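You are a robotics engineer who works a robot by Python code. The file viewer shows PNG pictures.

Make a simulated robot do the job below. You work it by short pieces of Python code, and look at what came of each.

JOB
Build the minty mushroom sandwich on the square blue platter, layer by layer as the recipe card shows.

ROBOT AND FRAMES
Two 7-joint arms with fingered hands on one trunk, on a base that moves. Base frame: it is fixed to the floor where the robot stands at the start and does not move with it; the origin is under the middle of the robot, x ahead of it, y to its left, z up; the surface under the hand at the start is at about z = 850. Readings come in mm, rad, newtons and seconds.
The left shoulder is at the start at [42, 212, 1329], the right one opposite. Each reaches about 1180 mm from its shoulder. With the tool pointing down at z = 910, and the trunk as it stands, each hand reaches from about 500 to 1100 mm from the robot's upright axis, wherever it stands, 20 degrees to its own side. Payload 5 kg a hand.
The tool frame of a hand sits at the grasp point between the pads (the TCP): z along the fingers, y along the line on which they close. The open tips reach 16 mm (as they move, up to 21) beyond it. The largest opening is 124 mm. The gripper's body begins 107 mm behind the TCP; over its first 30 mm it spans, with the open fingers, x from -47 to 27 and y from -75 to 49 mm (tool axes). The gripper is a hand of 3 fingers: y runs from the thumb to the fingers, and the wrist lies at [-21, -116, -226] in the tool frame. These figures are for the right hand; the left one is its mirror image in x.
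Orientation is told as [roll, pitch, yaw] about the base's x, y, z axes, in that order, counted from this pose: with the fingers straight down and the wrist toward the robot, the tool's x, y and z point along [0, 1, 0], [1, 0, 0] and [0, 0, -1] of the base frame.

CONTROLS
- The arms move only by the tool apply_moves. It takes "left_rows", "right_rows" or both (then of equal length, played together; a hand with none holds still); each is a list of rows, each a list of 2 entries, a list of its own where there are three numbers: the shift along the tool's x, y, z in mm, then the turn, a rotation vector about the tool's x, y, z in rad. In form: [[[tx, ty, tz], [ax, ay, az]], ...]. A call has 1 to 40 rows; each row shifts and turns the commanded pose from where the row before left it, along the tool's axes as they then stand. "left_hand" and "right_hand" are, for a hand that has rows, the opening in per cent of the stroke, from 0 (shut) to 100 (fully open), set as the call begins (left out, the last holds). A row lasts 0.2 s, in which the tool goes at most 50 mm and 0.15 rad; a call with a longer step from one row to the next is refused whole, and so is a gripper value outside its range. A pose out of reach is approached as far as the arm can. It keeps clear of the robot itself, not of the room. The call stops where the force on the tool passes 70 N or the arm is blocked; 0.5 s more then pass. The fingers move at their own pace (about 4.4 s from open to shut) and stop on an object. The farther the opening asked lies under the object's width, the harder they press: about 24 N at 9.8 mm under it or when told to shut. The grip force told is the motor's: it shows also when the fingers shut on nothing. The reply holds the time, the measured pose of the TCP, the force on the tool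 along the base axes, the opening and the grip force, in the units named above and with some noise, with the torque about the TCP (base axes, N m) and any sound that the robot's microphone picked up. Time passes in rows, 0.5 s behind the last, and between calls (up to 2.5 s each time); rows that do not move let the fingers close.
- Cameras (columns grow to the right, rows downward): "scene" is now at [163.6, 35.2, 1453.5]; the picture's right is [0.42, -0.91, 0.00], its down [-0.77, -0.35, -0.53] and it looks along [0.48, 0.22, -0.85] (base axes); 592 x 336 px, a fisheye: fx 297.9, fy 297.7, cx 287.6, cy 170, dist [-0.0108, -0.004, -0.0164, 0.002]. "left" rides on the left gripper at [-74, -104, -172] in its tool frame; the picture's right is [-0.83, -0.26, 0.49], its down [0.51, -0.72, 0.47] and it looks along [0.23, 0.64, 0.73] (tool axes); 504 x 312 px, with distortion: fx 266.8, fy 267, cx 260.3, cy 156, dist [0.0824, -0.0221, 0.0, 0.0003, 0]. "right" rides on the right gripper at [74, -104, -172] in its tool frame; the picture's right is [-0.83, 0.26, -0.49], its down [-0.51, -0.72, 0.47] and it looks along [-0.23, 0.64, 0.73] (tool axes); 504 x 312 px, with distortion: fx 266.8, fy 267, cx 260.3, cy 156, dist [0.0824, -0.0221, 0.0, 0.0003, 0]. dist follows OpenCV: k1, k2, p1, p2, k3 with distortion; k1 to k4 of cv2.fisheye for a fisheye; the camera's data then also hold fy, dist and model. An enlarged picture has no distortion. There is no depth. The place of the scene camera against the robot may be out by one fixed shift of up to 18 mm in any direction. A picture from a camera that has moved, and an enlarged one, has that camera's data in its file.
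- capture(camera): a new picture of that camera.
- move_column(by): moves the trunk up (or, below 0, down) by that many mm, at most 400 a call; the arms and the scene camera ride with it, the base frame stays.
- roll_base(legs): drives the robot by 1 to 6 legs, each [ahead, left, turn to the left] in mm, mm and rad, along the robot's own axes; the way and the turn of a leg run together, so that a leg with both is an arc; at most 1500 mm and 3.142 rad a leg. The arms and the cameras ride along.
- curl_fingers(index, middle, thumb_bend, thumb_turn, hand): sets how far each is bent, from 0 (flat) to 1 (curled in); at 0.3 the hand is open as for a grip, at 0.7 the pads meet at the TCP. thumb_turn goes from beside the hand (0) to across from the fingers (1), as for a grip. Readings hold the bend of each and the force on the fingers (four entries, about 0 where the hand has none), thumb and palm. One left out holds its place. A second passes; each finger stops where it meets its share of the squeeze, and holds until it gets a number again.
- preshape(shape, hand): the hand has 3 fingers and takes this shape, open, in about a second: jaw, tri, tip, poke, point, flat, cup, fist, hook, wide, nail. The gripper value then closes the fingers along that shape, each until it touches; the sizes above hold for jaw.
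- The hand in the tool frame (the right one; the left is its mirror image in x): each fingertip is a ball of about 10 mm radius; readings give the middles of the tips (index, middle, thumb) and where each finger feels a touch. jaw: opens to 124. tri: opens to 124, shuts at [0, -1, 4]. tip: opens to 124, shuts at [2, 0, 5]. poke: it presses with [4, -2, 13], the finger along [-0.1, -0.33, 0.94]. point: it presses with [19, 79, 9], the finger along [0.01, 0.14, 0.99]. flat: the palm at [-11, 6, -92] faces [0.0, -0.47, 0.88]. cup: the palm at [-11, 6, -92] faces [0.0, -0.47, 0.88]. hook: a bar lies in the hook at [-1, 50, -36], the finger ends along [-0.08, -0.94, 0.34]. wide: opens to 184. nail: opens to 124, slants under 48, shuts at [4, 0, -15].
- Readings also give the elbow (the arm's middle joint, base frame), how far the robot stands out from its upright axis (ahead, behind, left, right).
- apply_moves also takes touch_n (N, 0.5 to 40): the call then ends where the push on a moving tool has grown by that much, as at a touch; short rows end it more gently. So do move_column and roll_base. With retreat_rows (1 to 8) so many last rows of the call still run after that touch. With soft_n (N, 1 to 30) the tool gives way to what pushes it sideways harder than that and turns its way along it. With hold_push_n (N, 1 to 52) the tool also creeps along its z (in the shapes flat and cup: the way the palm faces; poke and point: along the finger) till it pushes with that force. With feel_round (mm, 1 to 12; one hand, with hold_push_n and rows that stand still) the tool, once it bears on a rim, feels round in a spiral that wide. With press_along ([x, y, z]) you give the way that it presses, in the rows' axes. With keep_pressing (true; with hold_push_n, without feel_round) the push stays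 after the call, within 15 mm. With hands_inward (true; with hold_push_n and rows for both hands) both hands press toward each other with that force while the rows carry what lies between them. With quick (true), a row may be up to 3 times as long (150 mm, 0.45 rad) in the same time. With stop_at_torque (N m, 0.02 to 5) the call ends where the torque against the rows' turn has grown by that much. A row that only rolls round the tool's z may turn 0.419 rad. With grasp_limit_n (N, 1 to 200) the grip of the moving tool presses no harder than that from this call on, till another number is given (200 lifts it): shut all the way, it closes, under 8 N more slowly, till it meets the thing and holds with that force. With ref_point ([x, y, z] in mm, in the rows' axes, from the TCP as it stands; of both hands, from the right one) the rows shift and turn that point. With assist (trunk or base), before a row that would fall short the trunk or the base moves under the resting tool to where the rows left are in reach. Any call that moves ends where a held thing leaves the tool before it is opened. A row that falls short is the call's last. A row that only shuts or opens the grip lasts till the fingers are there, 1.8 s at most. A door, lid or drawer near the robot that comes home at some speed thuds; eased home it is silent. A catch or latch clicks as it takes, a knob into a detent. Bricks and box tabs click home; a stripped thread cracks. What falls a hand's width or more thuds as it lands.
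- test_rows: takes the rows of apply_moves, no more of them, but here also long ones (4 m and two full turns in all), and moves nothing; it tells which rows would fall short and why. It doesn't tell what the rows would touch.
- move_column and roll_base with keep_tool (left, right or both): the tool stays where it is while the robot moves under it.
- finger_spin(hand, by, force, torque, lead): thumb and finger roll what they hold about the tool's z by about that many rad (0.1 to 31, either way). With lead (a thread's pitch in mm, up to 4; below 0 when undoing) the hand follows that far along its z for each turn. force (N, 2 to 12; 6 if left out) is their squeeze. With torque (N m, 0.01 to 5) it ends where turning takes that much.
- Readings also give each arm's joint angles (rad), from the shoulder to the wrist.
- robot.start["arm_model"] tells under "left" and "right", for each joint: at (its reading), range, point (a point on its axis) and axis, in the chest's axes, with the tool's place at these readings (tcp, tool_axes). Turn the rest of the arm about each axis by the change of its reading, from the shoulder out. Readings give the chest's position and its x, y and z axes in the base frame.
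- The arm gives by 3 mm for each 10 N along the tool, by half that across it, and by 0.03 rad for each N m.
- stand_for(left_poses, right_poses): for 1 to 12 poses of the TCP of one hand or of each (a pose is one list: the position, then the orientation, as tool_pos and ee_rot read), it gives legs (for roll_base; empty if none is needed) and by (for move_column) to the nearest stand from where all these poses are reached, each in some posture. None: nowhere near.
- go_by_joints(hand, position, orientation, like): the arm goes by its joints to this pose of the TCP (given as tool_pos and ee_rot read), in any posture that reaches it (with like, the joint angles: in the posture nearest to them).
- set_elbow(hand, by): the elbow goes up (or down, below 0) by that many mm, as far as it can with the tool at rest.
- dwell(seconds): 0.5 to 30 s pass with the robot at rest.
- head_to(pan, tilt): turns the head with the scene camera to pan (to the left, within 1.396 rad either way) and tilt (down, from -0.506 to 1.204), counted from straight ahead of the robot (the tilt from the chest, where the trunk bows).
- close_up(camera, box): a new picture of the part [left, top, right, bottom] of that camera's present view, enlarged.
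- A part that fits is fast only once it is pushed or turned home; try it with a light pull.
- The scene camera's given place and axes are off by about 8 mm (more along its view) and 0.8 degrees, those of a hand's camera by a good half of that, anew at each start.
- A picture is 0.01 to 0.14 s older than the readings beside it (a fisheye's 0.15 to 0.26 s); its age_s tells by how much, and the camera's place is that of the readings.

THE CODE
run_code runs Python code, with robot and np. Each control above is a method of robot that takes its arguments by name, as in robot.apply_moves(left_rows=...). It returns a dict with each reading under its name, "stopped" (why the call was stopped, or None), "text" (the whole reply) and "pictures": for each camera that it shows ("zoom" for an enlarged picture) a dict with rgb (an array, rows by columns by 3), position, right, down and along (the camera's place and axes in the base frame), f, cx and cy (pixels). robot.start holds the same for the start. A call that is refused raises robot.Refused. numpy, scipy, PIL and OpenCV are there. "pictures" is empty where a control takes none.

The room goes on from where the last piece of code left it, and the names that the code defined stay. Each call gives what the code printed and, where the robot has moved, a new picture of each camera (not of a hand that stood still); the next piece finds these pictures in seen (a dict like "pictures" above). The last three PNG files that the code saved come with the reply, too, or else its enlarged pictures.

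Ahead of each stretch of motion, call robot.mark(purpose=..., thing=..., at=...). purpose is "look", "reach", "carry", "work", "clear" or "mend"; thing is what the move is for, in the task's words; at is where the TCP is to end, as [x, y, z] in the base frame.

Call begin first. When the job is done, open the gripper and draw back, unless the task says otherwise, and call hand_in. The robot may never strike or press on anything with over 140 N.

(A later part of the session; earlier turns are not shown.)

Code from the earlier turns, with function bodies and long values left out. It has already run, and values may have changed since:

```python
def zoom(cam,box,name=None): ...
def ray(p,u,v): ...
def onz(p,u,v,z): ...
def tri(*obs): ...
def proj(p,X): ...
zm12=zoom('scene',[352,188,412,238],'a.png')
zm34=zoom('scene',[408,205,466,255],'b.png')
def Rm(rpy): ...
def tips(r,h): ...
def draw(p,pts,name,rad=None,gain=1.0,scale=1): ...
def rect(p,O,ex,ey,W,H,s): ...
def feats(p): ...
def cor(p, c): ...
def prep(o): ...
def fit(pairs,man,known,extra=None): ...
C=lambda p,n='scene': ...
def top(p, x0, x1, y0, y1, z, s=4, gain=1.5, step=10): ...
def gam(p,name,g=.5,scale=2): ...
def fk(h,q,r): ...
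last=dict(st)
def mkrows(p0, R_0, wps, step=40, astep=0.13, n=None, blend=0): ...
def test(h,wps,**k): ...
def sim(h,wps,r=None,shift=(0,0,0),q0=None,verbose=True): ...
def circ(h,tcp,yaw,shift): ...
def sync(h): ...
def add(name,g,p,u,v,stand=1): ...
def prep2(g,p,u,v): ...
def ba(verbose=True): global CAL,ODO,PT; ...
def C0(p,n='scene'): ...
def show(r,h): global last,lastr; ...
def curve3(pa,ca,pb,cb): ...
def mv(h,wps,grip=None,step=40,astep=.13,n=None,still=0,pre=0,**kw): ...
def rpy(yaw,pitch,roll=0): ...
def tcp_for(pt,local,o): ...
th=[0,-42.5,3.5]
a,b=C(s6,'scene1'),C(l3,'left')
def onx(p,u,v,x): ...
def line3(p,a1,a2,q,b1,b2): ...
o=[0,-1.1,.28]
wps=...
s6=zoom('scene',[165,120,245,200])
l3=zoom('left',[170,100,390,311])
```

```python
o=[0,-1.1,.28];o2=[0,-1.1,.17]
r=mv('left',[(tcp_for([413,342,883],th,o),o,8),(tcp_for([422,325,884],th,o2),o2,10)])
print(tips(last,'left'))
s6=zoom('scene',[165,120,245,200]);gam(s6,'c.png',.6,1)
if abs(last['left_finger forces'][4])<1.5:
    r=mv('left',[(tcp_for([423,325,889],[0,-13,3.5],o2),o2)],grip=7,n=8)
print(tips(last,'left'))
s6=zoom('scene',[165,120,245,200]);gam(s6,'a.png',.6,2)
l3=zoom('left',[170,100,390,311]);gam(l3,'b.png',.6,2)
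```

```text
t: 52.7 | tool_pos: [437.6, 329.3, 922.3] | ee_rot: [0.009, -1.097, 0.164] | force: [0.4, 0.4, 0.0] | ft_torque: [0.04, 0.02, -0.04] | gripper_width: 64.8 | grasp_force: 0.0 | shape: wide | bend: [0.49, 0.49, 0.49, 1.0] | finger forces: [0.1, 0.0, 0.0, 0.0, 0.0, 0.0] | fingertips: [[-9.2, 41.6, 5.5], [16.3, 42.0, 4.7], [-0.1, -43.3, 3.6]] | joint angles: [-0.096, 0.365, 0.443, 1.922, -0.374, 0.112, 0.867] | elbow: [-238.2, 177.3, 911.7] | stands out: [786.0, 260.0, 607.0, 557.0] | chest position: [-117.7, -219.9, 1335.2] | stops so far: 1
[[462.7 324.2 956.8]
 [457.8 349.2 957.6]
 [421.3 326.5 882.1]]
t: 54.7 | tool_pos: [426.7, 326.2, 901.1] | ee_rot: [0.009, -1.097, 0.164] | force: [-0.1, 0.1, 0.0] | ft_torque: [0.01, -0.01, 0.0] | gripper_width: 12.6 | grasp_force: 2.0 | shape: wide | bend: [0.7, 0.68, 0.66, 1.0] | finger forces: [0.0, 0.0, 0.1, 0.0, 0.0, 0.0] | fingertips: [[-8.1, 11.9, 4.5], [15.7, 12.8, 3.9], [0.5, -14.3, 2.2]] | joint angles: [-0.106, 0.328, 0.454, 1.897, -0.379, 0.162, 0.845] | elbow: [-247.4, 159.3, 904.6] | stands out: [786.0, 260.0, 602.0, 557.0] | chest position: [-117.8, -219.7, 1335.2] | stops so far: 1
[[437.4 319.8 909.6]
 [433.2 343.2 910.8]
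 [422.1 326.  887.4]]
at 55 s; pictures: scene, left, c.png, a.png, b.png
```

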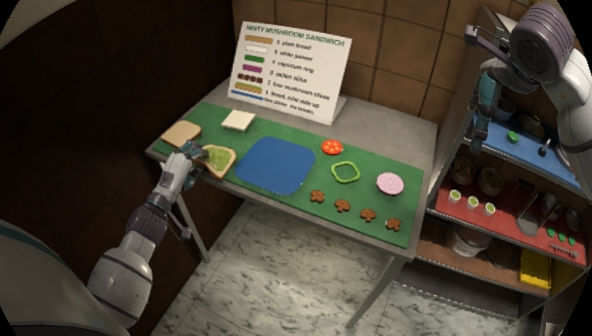

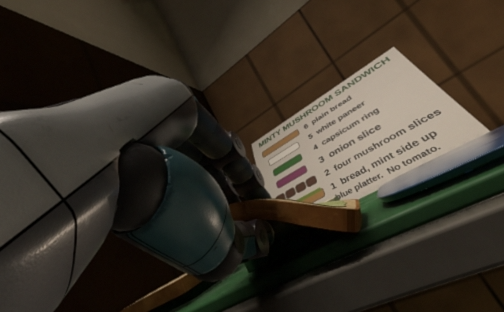

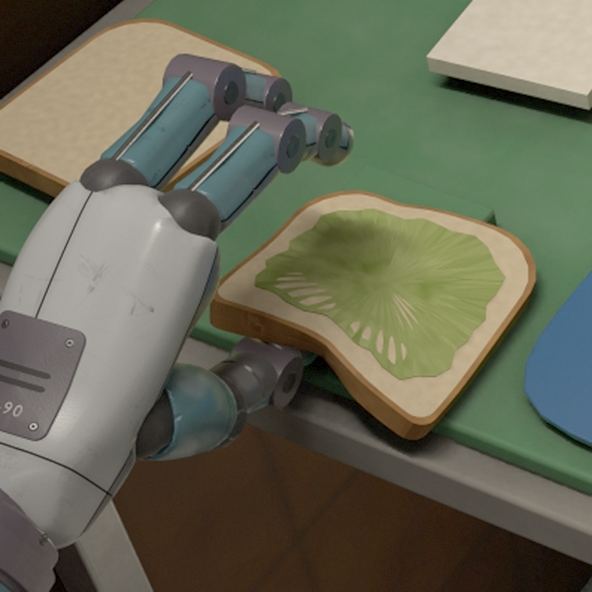

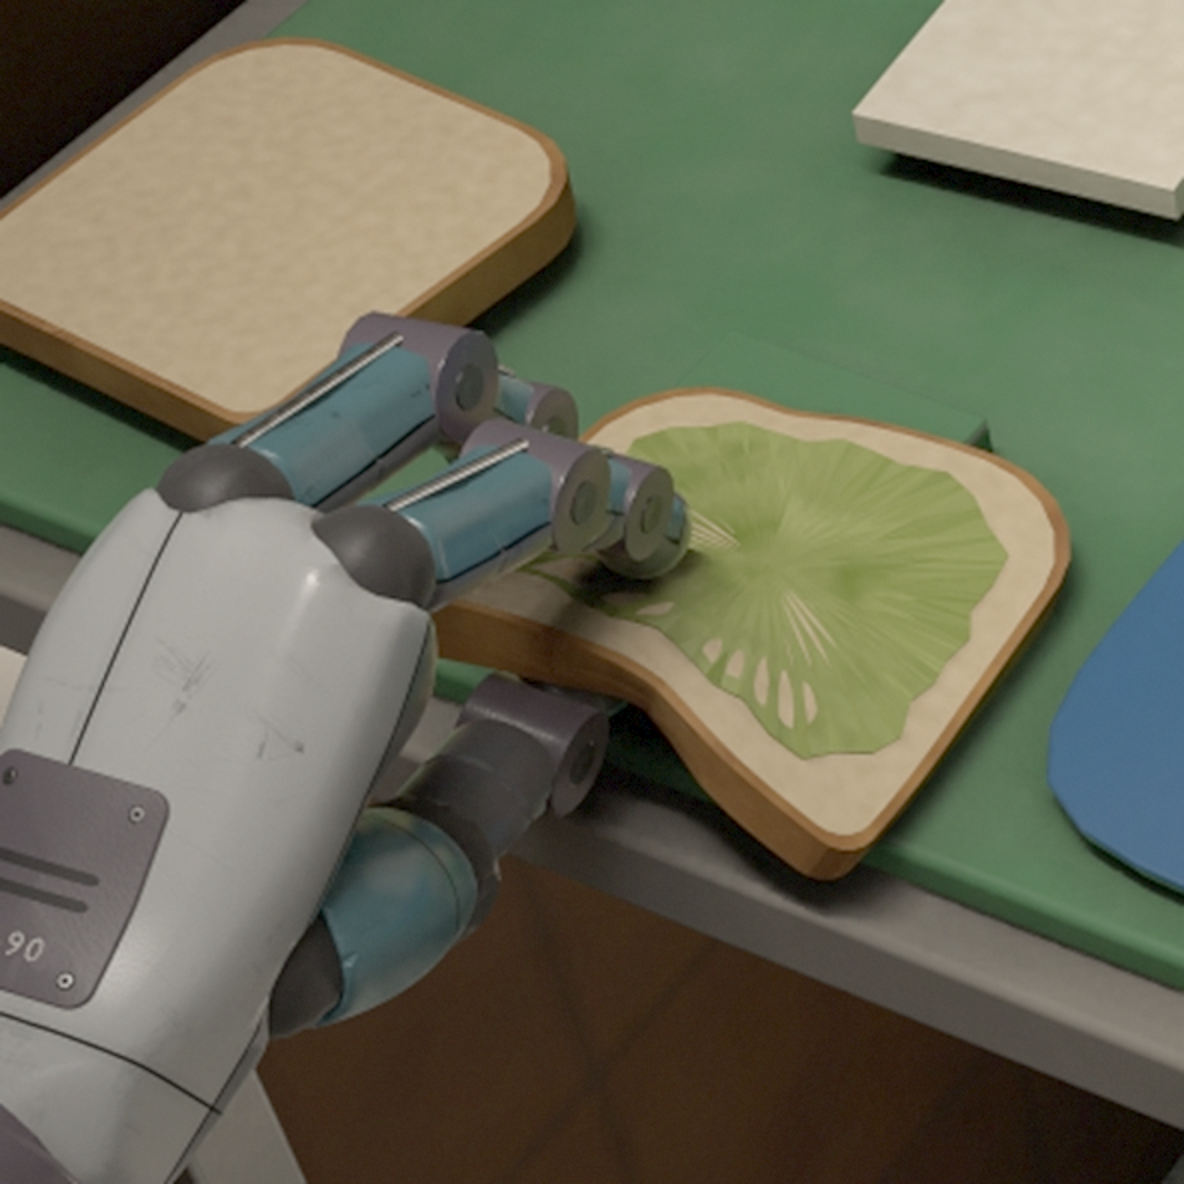

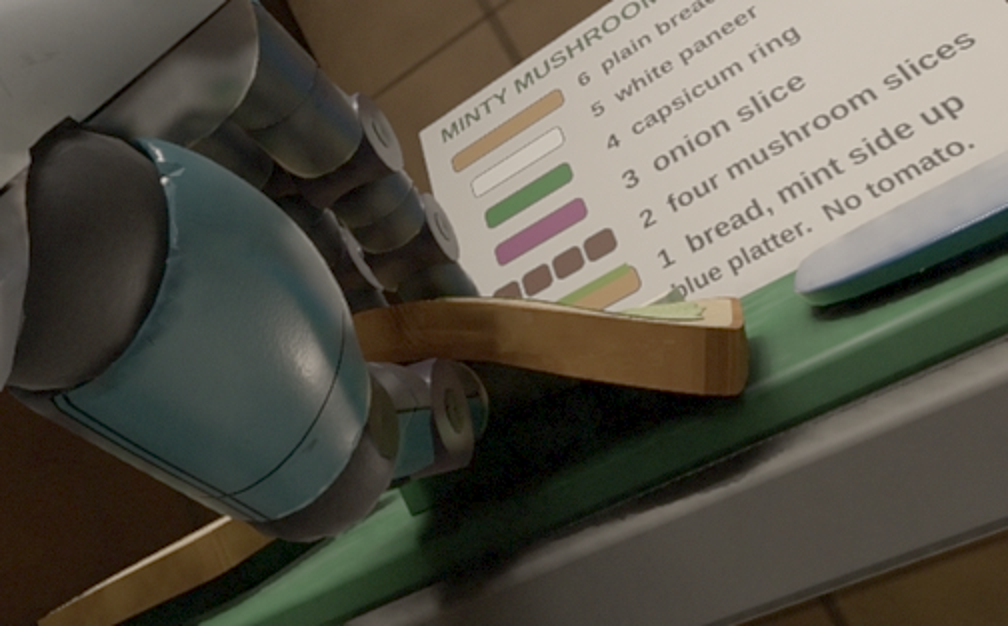

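```python
robot.mark(purpose='carry',thing='bread with mint',at=[505,180,890])
r=mv('left',[([440,325,915],[0,-1.12,.17],9),([472,318,948],[0,-1.2,.17],14)])
print(tips(last,'left'))
s6=zoom('scene',[170,105,250,185]);gam(s6,'a.png',.6,2)
l3=zoom('left',[170,100,390,311]);gam(l3,'b.png',.6,2)
```

```text
t: 56.5 | tool_pos: [473.0, 319.1, 946.8] | ee_rot: [-0.003, -1.201, 0.173] | force: [-0.3, 0.0, 0.2] | ft_torque: [0.01, 0.0, -0.04] | gripper_width: 10.1 | grasp_force: 0.5 | shape: wide | bend: [0.68, 0.68, 0.66, 1.0] | finger forces: [0.0, 0.0, 0.1, 0.0, 0.0, 0.0] | fingertips: [[-8.0, 13.2, 4.3], [15.9, 13.3, 5.6], [0.3, -15.9, 3.1]] | joint angles: [0.012, 0.307, 0.442, 1.878, -0.382, 0.183, 0.812] | elbow: [-196.5, 152.7, 889.6] | stands out: [786.0, 260.0, 594.0, 557.0] | chest position: [-117.9, -219.5, 1335.2] | stops so far: 1
[[483.  312.7 957.6]
 [480.2 336.5 957.2]
 [470.1 318.9 930.9]]
at 57 s; pictures: scene, left, a.png, b.png
```

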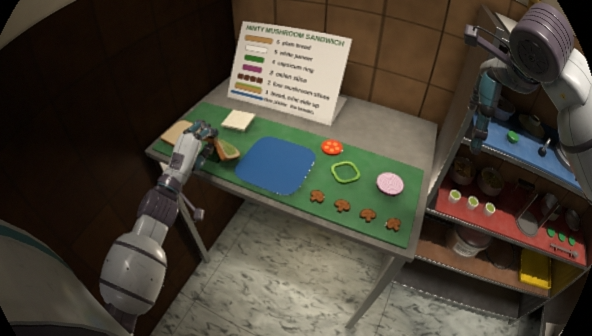

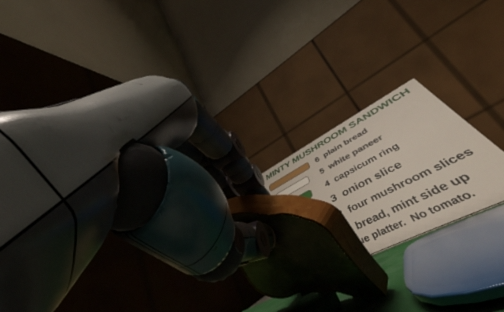

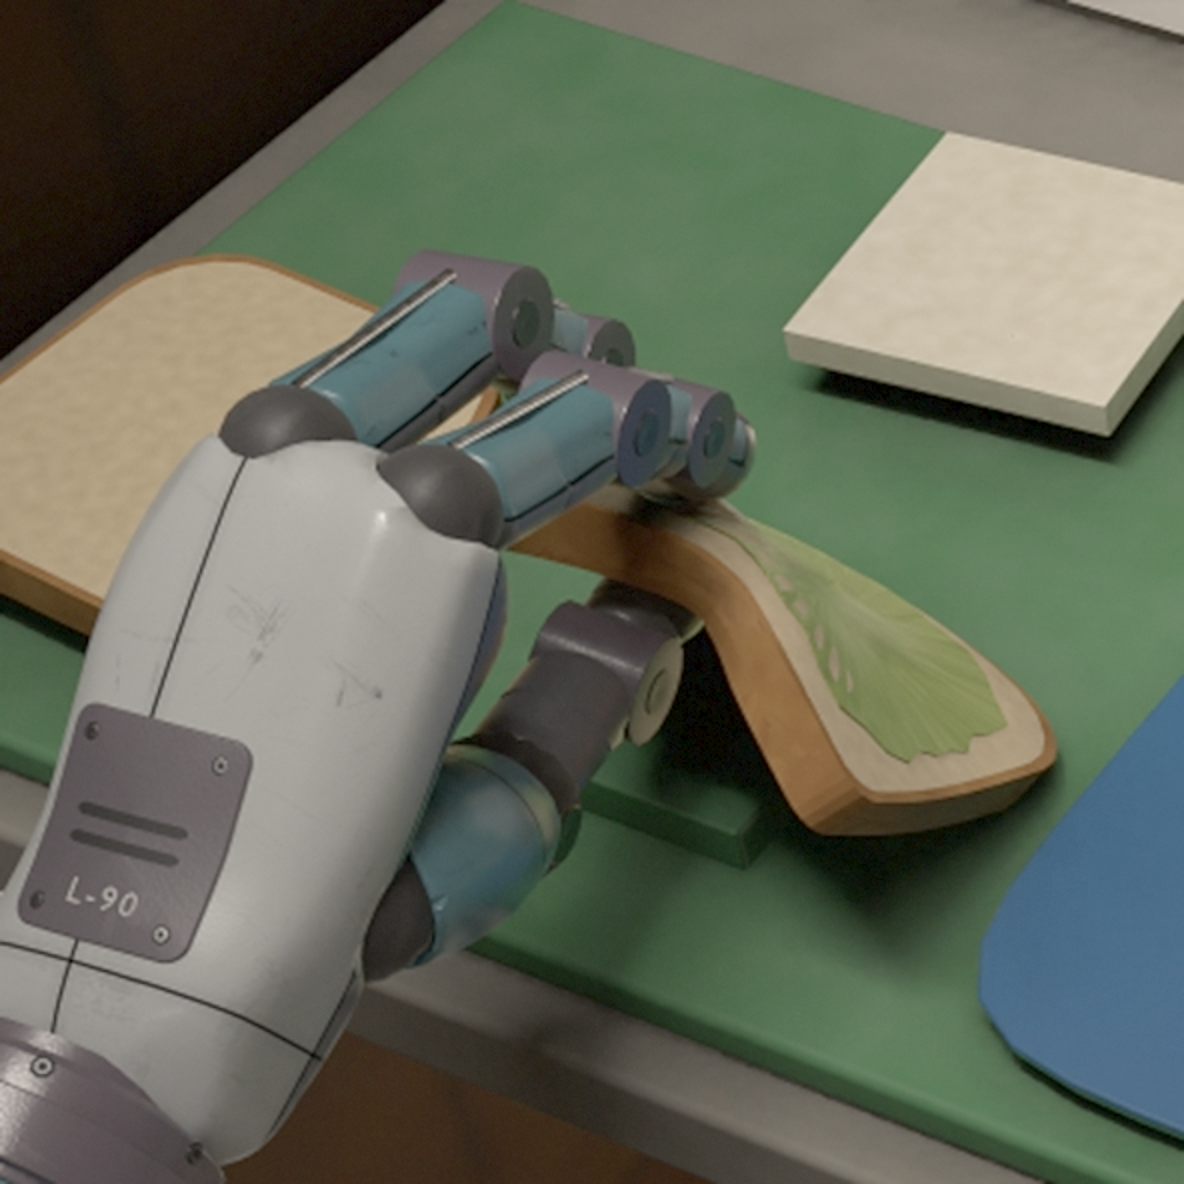

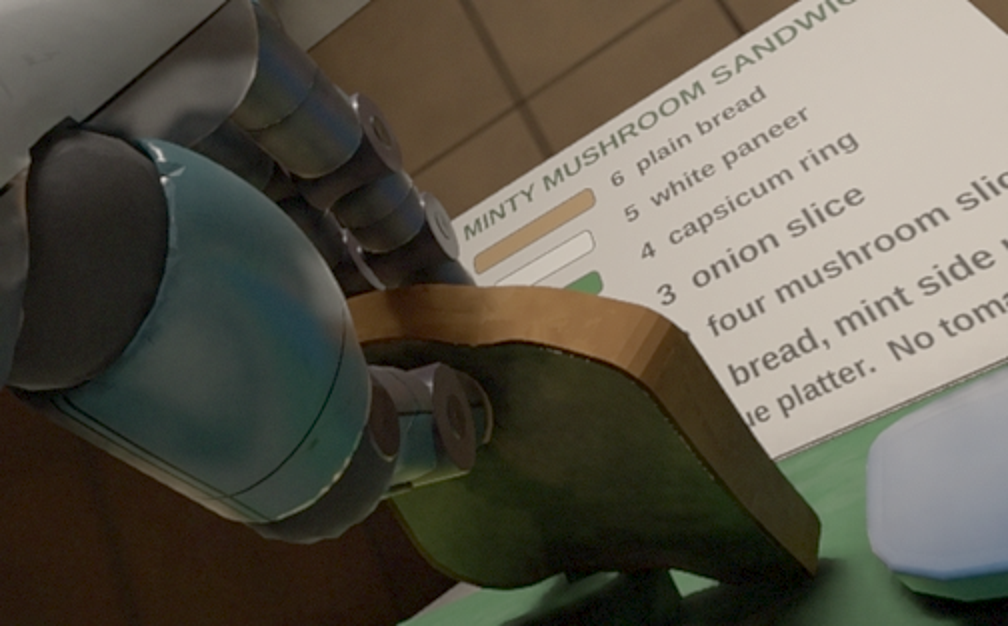

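```python
r=mv('left',[([476,314,966],[0,-1.25,.17],10),([484,280,978],[0,-1.3,.16],20),([505,195,972],[0,-1.3,.14],26),([510,181,950],[0,-1.25,.14],15),([507,181,922],[0,-1.12,.14],11)],grip=4.5)
print(tips(last,'left'))
s6=zoom('scene',[228,120,318,205]);gam(s6,'a.png',.6,2)
l3=zoom('left',[170,100,400,311]);gam(l3,'b.png',.6,2)
top(C(s6,'scene1'),430,650,45,265,879,4).save('c.png')
```

```text
t: 59.4 | tool_pos: [508.2, 183.7, 920.5] | ee_rot: [0.007, -1.122, 0.134] | force: [-0.5, -0.4, 1.2] | ft_torque: [0.03, 0.0, -0.01] | gripper_width: 2.5 | grasp_force: 0.6 | shape: wide | bend: [0.69, 0.69, 0.69, 1.0] | finger forces: [0.1, 0.0, 0.0, 0.1, 0.0, 0.1] | fingertips: [[-9.4, 10.7, 4.9], [15.8, 10.3, 5.1], [0.2, -14.2, 3.7]] | joint angles: [0.049, 0.195, 0.246, 1.963, -0.489, 0.016, 0.738] | elbow: [-180.8, 95.2, 868.2] | stands out: [786.0, 260.0, 479.0, 557.0] | chest position: [-118.1, -219.5, 1335.7] | stops so far: 1
[[518.5 175.6 928. ]
 [515.  200.6 927.6]
 [505.4 183.5 906.1]]
at 59 s; pictures: scene, left, a.png, b.png, c.png
```

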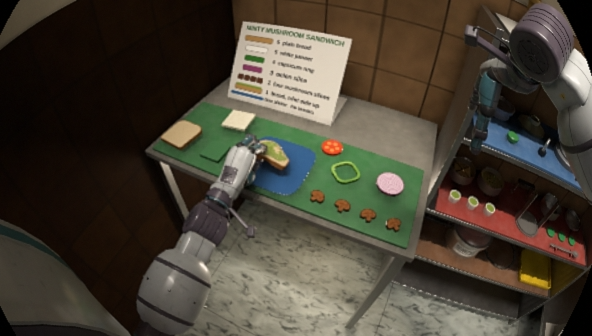

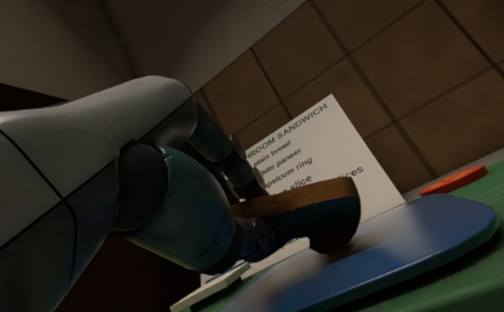

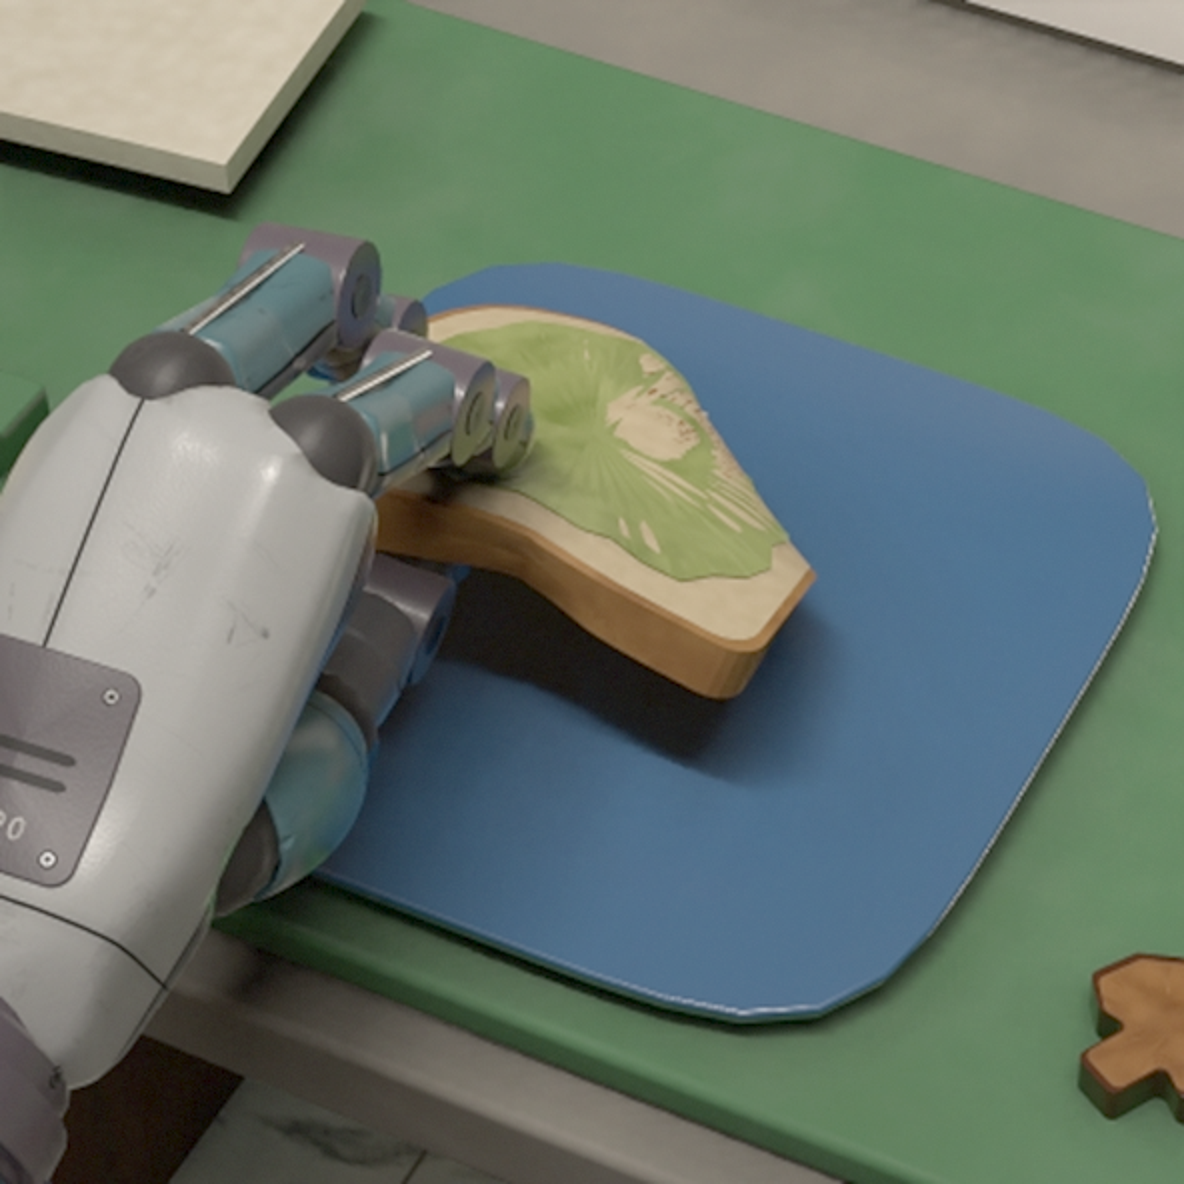

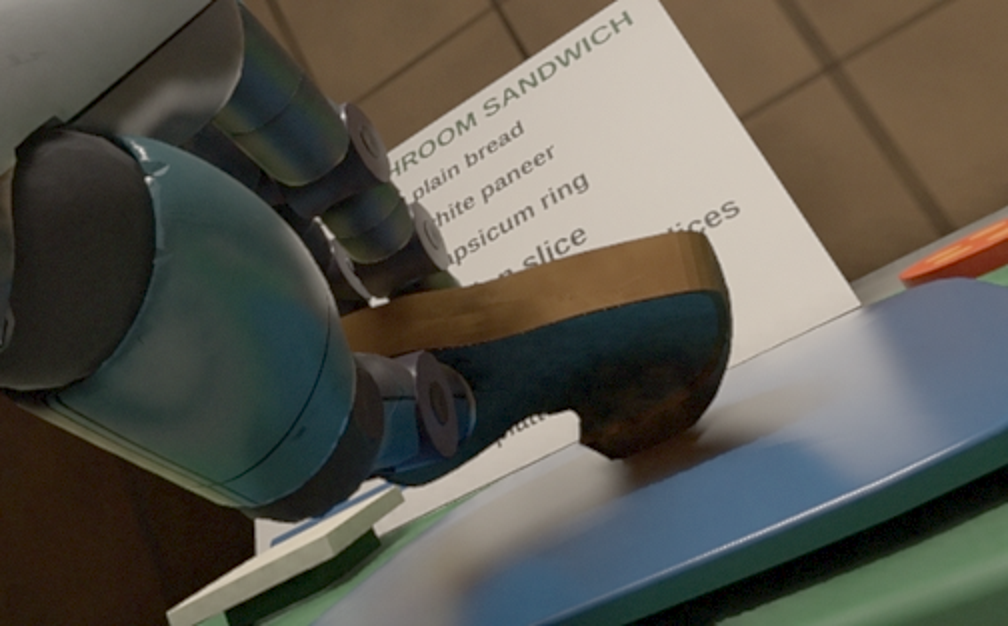

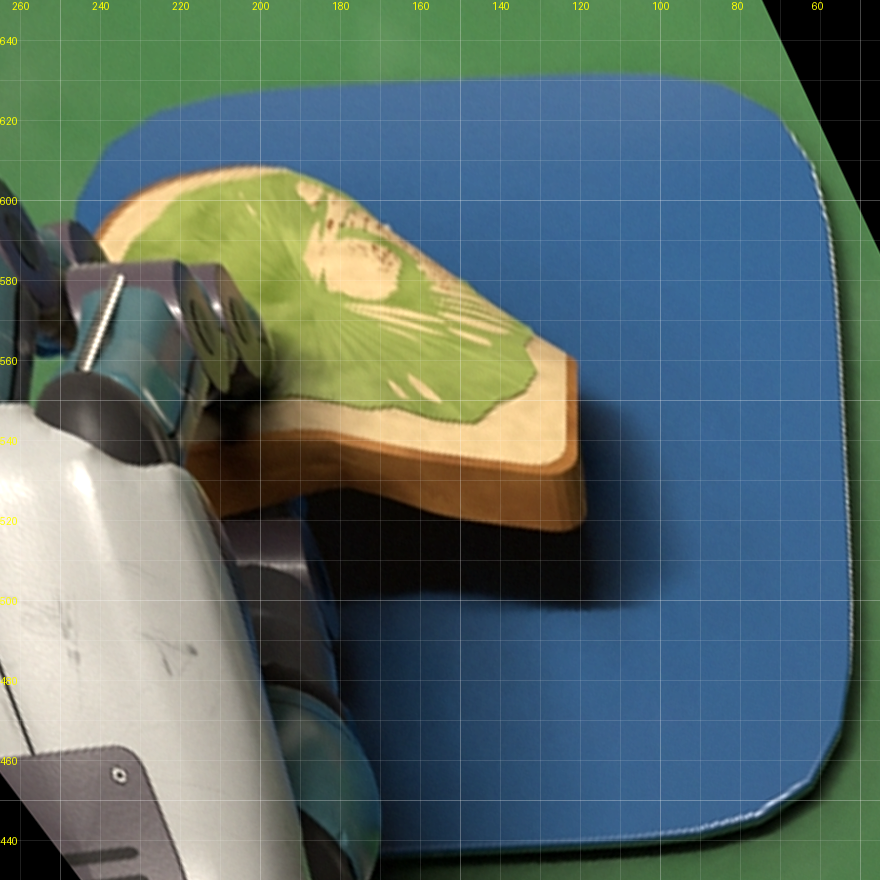

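```python
print('corner on plate',onz(C(l3,'left'),620/2,460/2,866))
robot.mark(purpose='mend',thing='bread with mint: free the curled corner',at=[530,160,978])
r=mv('left',[([503,186,950],[0,-1.25,.14],14),([510,180,975],[0,-1.35,.14],14),([532,160,980],[0,-1.4,.14],16)])
print(tips(last,'left'))
s6=zoom('scene',[228,105,318,195]);gam(s6,'a.png',.6,2)
l3=zoom('left',[170,130,430,311]);gam(l3,'b.png',.6,2)
```

```text
corner on plate [582.  174.6 866. ]
t: 61.2 | tool_pos: [531.0, 163.1, 978.7] | ee_rot: [0.018, -1.4, 0.12] | force: [-0.2, 0.9, 0.5] | ft_torque: [0.01, 0.0, -0.02] | gripper_width: 1.1 | grasp_force: 0.5 | shape: wide | bend: [0.7, 0.7, 0.69, 1.0] | finger forces: [0.0, 0.0, 0.0, 0.0, 0.0, 0.0] | fingertips: [[-8.8, 8.9, 5.5], [15.9, 9.4, 4.5], [-0.2, -12.1, 3.4]] | joint angles: [0.176, -0.007, 0.351, 1.888, -0.539, 0.337, 0.641] | elbow: [-124.3, 2.1, 852.9] | stands out: [786.0, 260.0, 443.0, 557.0] | chest position: [-118.7, -218.1, 1335.6] | stops so far: 1
[[539.1 155.3 986.5]
 [534.8 179.7 987.2]
 [532.3 163.1 966.2]]
at 62 s; pictures: scene, left, a.png, b.png
```

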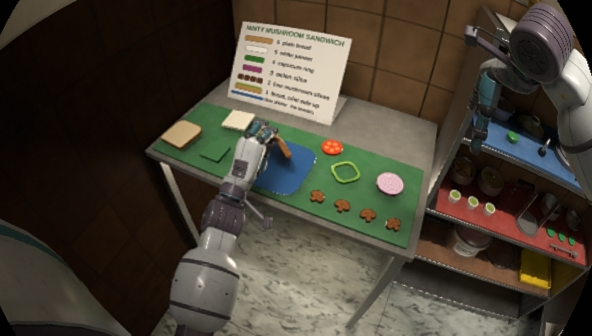

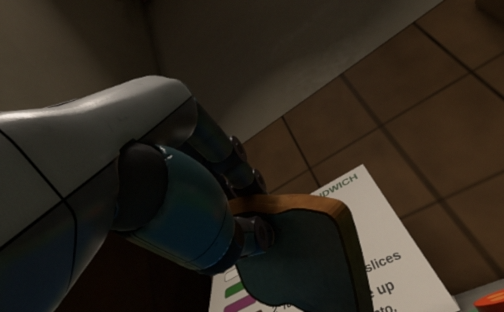

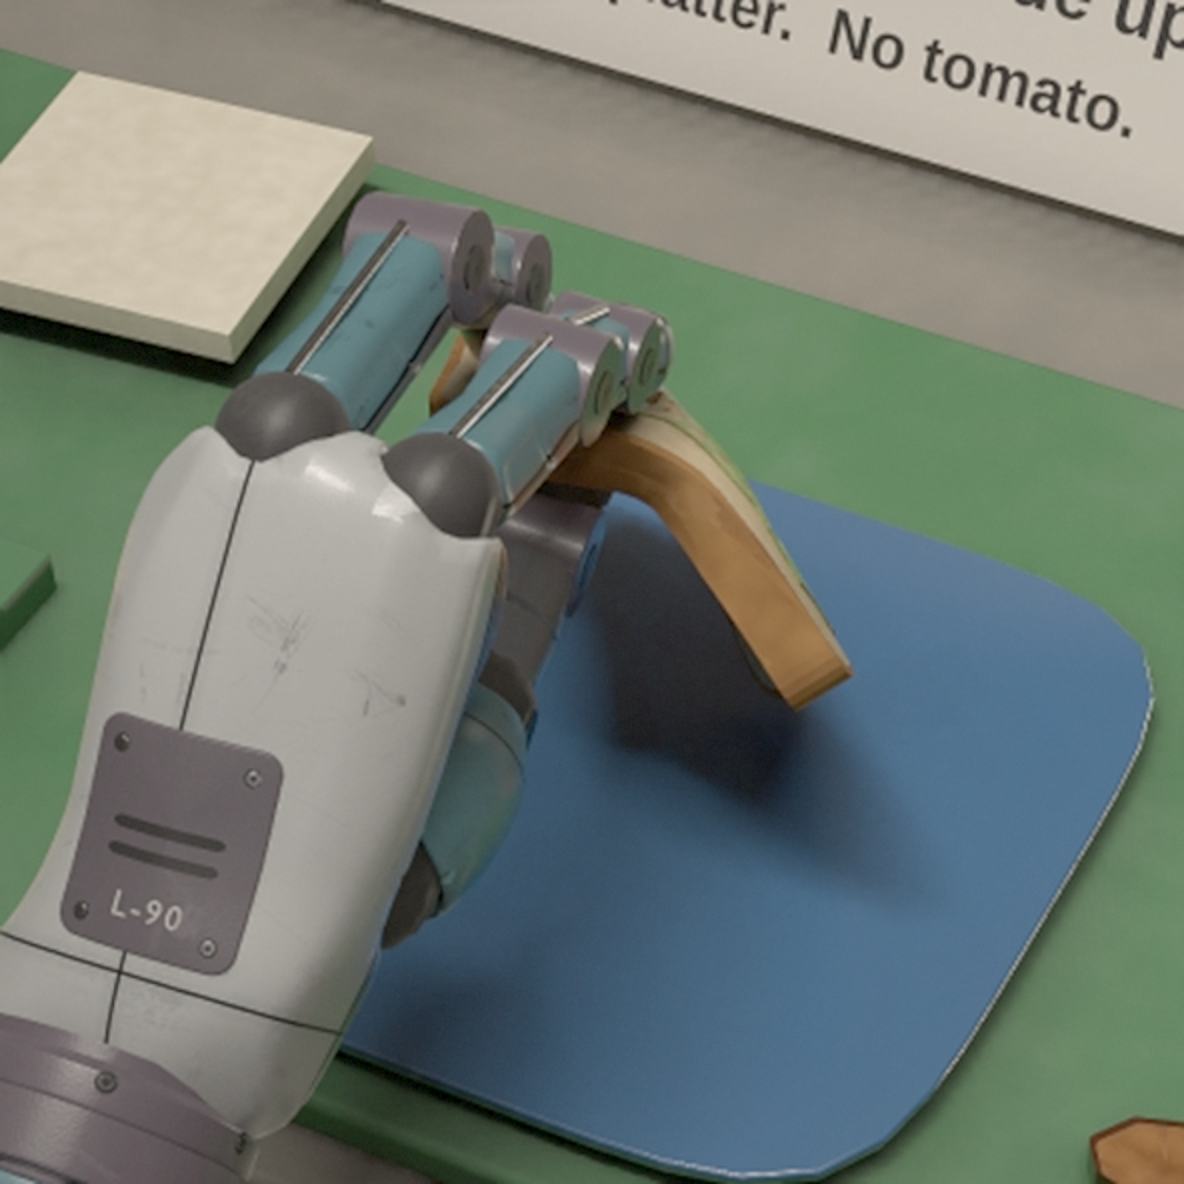

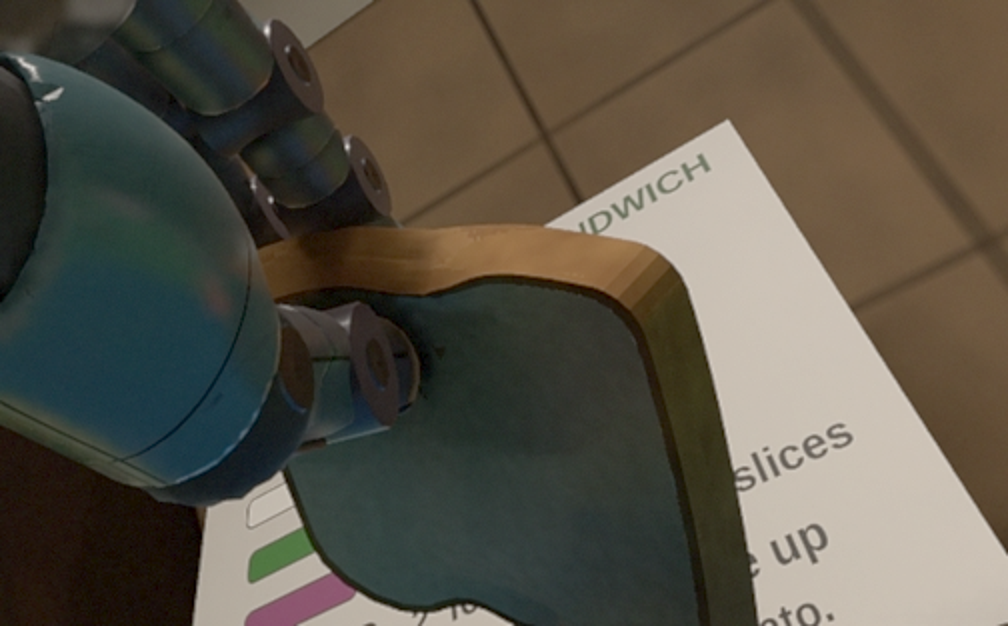

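```python
a,b=C(s6,'scene1'),C(l3,'left')
P=np.array(last['left_tool_pos'])
for z in(866,875,885,895):
    X=onz(a,765,680,z) if 0 else onz(a,765/2,680/2,z);print(X,np.linalg.norm(X-P),proj(b,X)*2)
print('NR bottom',tri((a,793/2,708/2),(b,625/2,305/2)))
```

```text
[583.2 147.1 866. ] 125.24109609370215 [[745.4 811.3]]
[575.2 142.5 875. ] 114.60805677765124 [[731.6 763. ]]
[566.4 137.4 885. ] 103.39181313360656 [[715.8 707.2]]
[557.5 132.4 895. ] 93.02544254927155 [[699.3 649.1]]
NR bottom (array([509.6, 100.4, 944. ]), [1.622999137711713, 1.6229991377117945])
at 62 s; pictures: none, as the robot has not moved
```

```python
robot.mark(purpose='carry',thing='bread with mint',at=[506,176,900])
r=mv('left',[([556,134,978],[0,-1.4,.02],18),([553,137,965],[0,-1.35,.02],14),([533,153,950],[0,-1.2,.02],16),([518,166,930],[0,-1.05,.02],16),([509,173,911],[0,-.9,.02],13),([506,176,900],[0,-.8,.02],9)])
print(tips(last,'left'))
s6=zoom('scene',[228,120,318,205]);gam(s6,'a.png',.6,2)
l3=zoom('left',[170,100,400,311]);gam(l3,'b.png',.6,2)
top(C(s6,'scene1'),430,650,45,265,879,4).save('c.png')
```

```text
t: 65.0 | tool_pos: [505.8, 176.5, 898.6] | ee_rot: [0.007, -0.8, 0.014] | force: [-0.3, -1.1, -0.5] | ft_torque: [-0.01, -0.01, 0.02] | gripper_width: 1.2 | grasp_force: 0.7 | shape: wide | bend: [0.7, 0.7, 0.69, 1.0] | finger forces: [0.0, 0.0, 0.0, 0.1, 0.1, 0.1] | fingertips: [[-8.8, 8.9, 5.5], [15.9, 9.4, 4.5], [-0.2, -12.1, 3.4]] | joint angles: [0.016, 0.679, 0.012, 2.032, -0.291, -0.363, 0.948] | elbow: [-168.8, 292.6, 963.1] | stands out: [786.0, 260.0, 603.0, 557.0] | chest position: [-118.4, -219.6, 1335.1] | stops so far: 1
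[[516.1 167.9 901.1]
 [515.3 192.6 902.3]
 [499.8 176.2 887.6]]
at 65 s; pictures: scene, left, a.png, b.png, c.png
```

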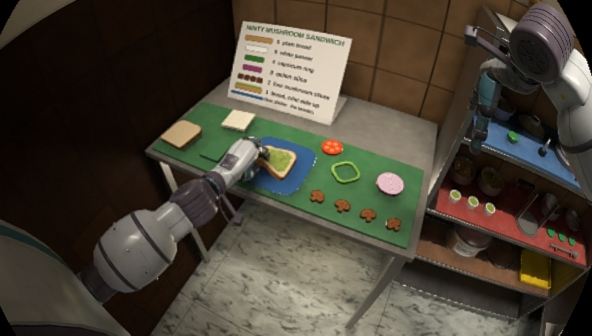

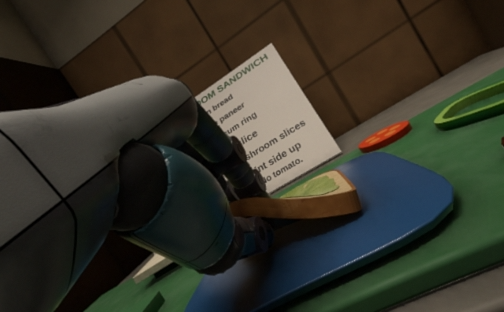

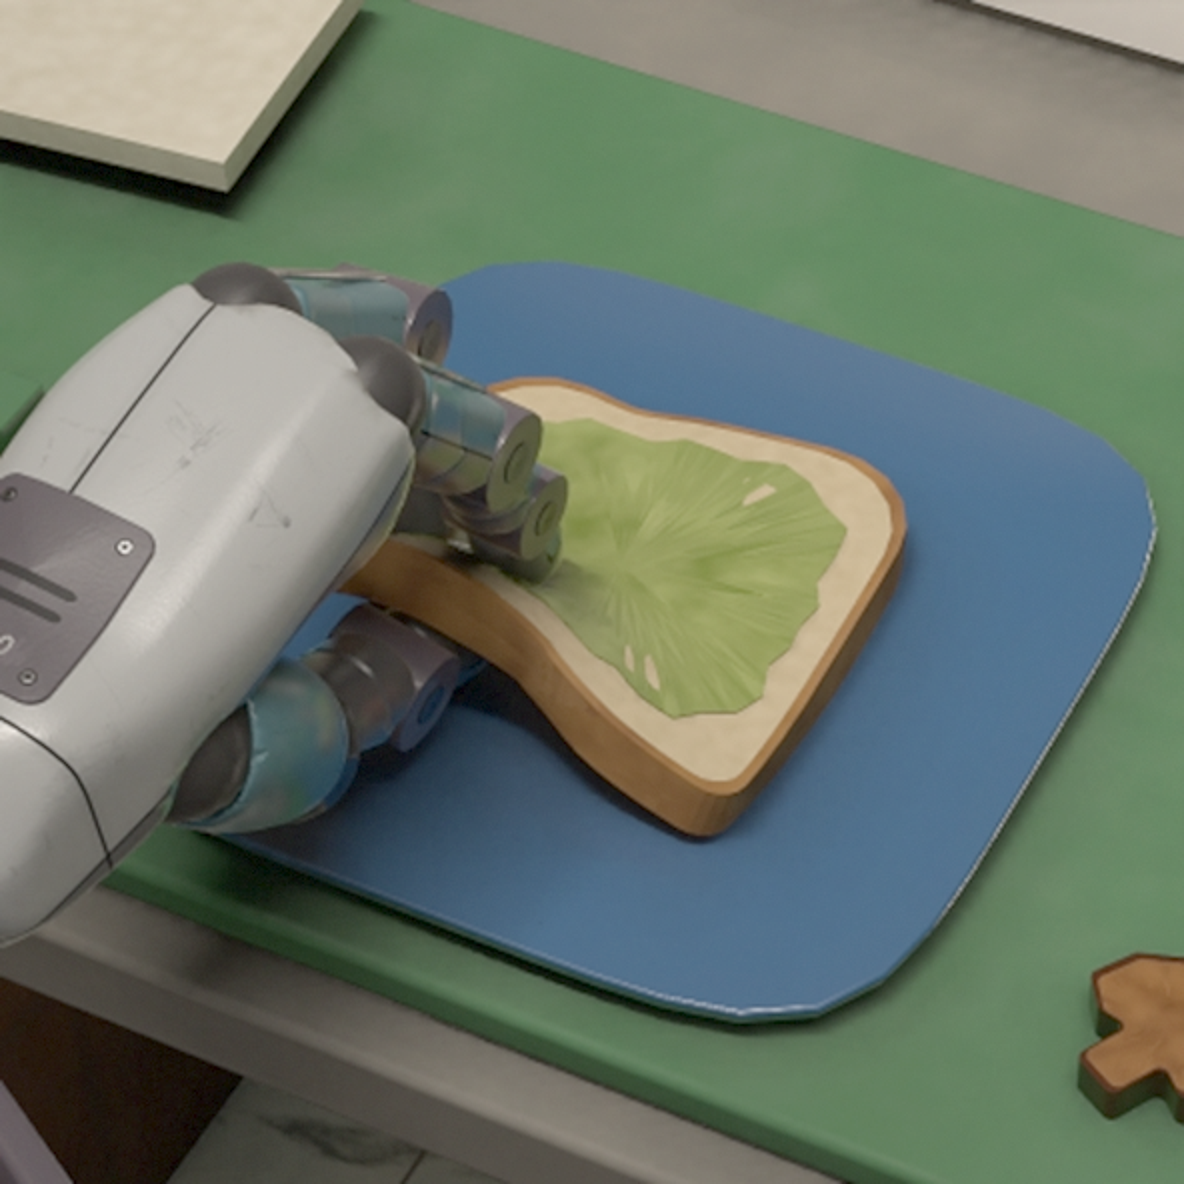

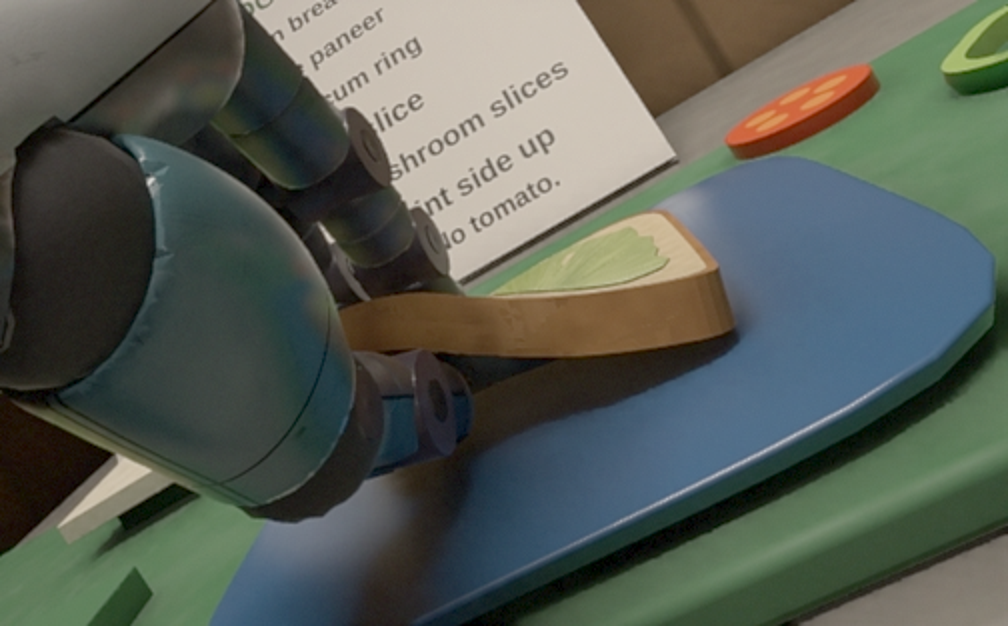

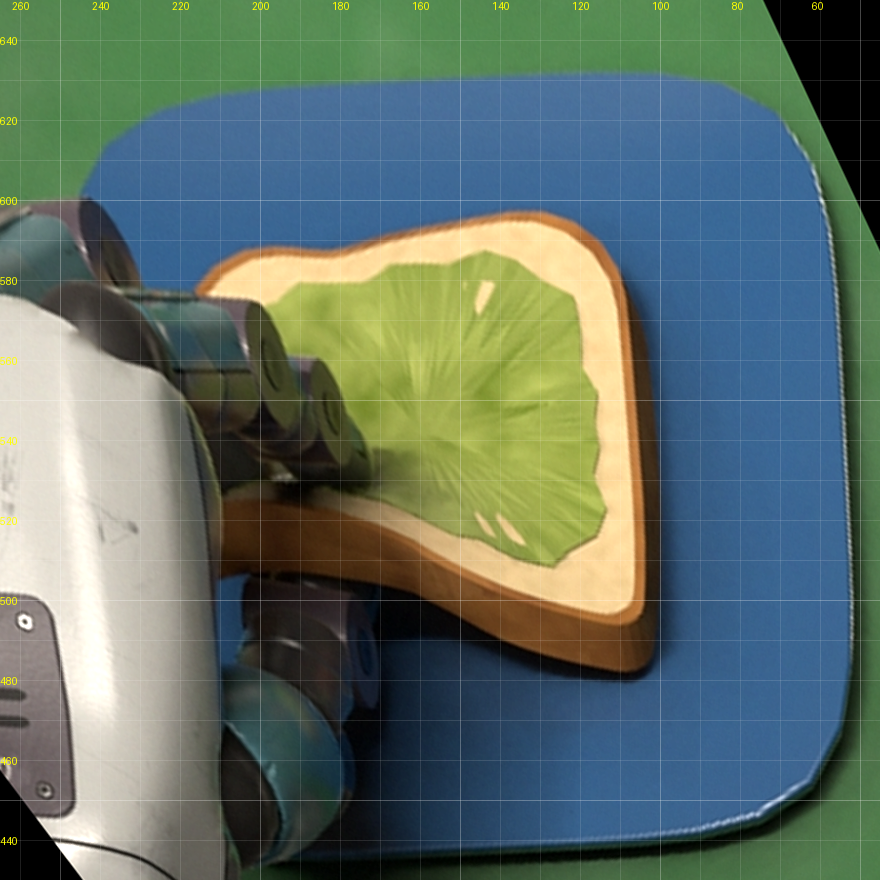

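```python
robot.mark(purpose='clear',thing='bread with mint',at=[470,350,965])
t2=[0,-24,3.5]
wps=[(tcp_for(p,t2,[0,ph,.02]),[0,ph,.02],s) for p,ph,s in(([494,176,887],-.72,9),([478,176,889],-.55,9),([460,176,895],-.45,11))]
wps+=[([468,195,930],[0,-.45,.04],25),([470,350,965],[0,-.45,.16],40)]
r=mv('left',wps,grip=16)
s6=zoom('scene',[228,120,318,205]);gam(s6,'a.png',.6,1)
top(C(s6,'scene1'),430,650,45,265,879,4).save('c.png')
```

```text
t: 67.5 | tool_pos: [472.4, 351.9, 963.9] | ee_rot: [-0.002, -0.448, 0.159] | force: [-0.3, -0.2, -0.5] | ft_torque: [0.0, 0.01, 0.0] | gripper_width: 29.0 | grasp_force: 0.0 | shape: wide | bend: [0.61, 0.6, 0.61, 1.0] | finger forces: [0.0, 0.0, 0.0, 0.1, 0.1, 0.1] | fingertips: [[-9.1, 24.2, 4.8], [15.6, 24.9, 5.0], [0.1, -25.7, 3.6]] | joint angles: [-0.29, 1.213, 0.332, 2.025, 0.34, -0.579, 0.983] | elbow: [-155.2, 444.8, 1178.5] | stands out: [786.0, 260.0, 750.0, 557.0] | chest position: [-118.7, -219.3, 1336.0] | stops so far: 1
at 68 s; pictures: scene, left, a.png, c.png
```

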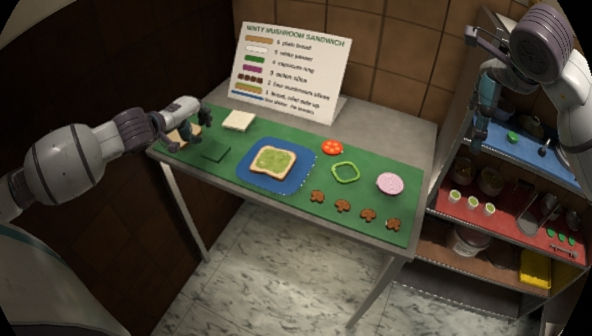

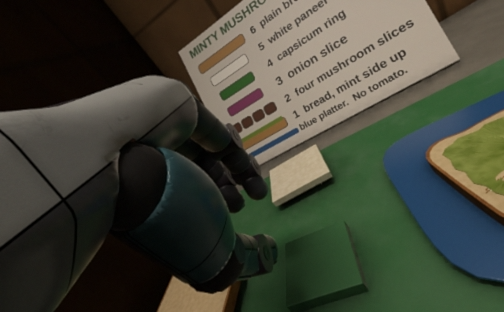

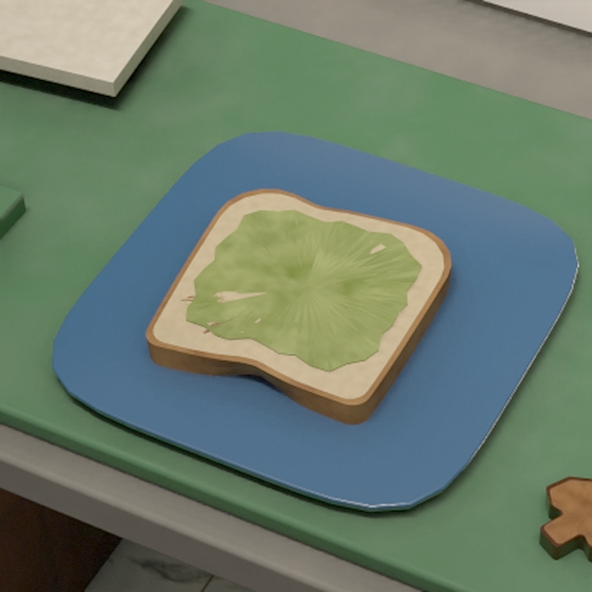

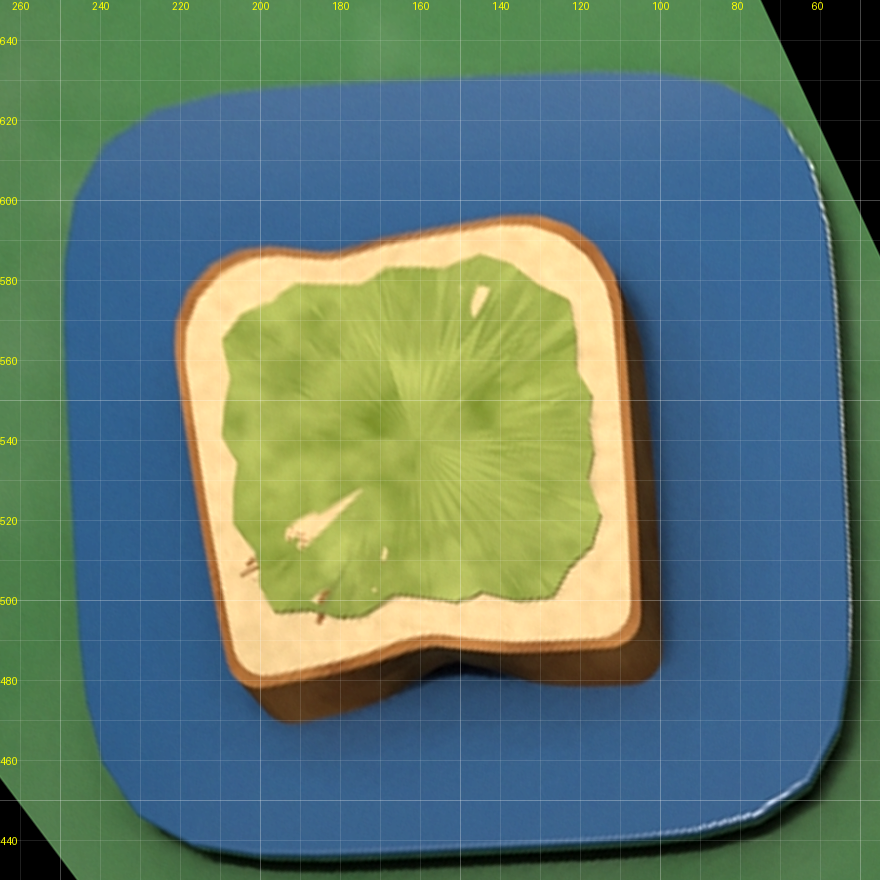

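```python
sB=s6
top(C0(zm12),455,525,-100,35,870,8).save('a.png')
top(C0(zm34),460,530,-240,-105,870,8).save('b.png')
s2b=zoom('scene',[303,180,413,240])
top(C(s2b,'scene1'),455,530,-240,35,870,4).save('c.png')
l5=zoom('left',[400,80,503,230])
hv=robot.capture(camera='left')['pictures']['left']
print(tri((C(sB,'scene1'),186,317),(C(hv,'left'),500,192)))
```

```text
(array([495.6, 194.6, 883.9]), [0.7057425279826094, 0.705742527982512])
at 68 s; pictures: a.png, b.png, c.png
```

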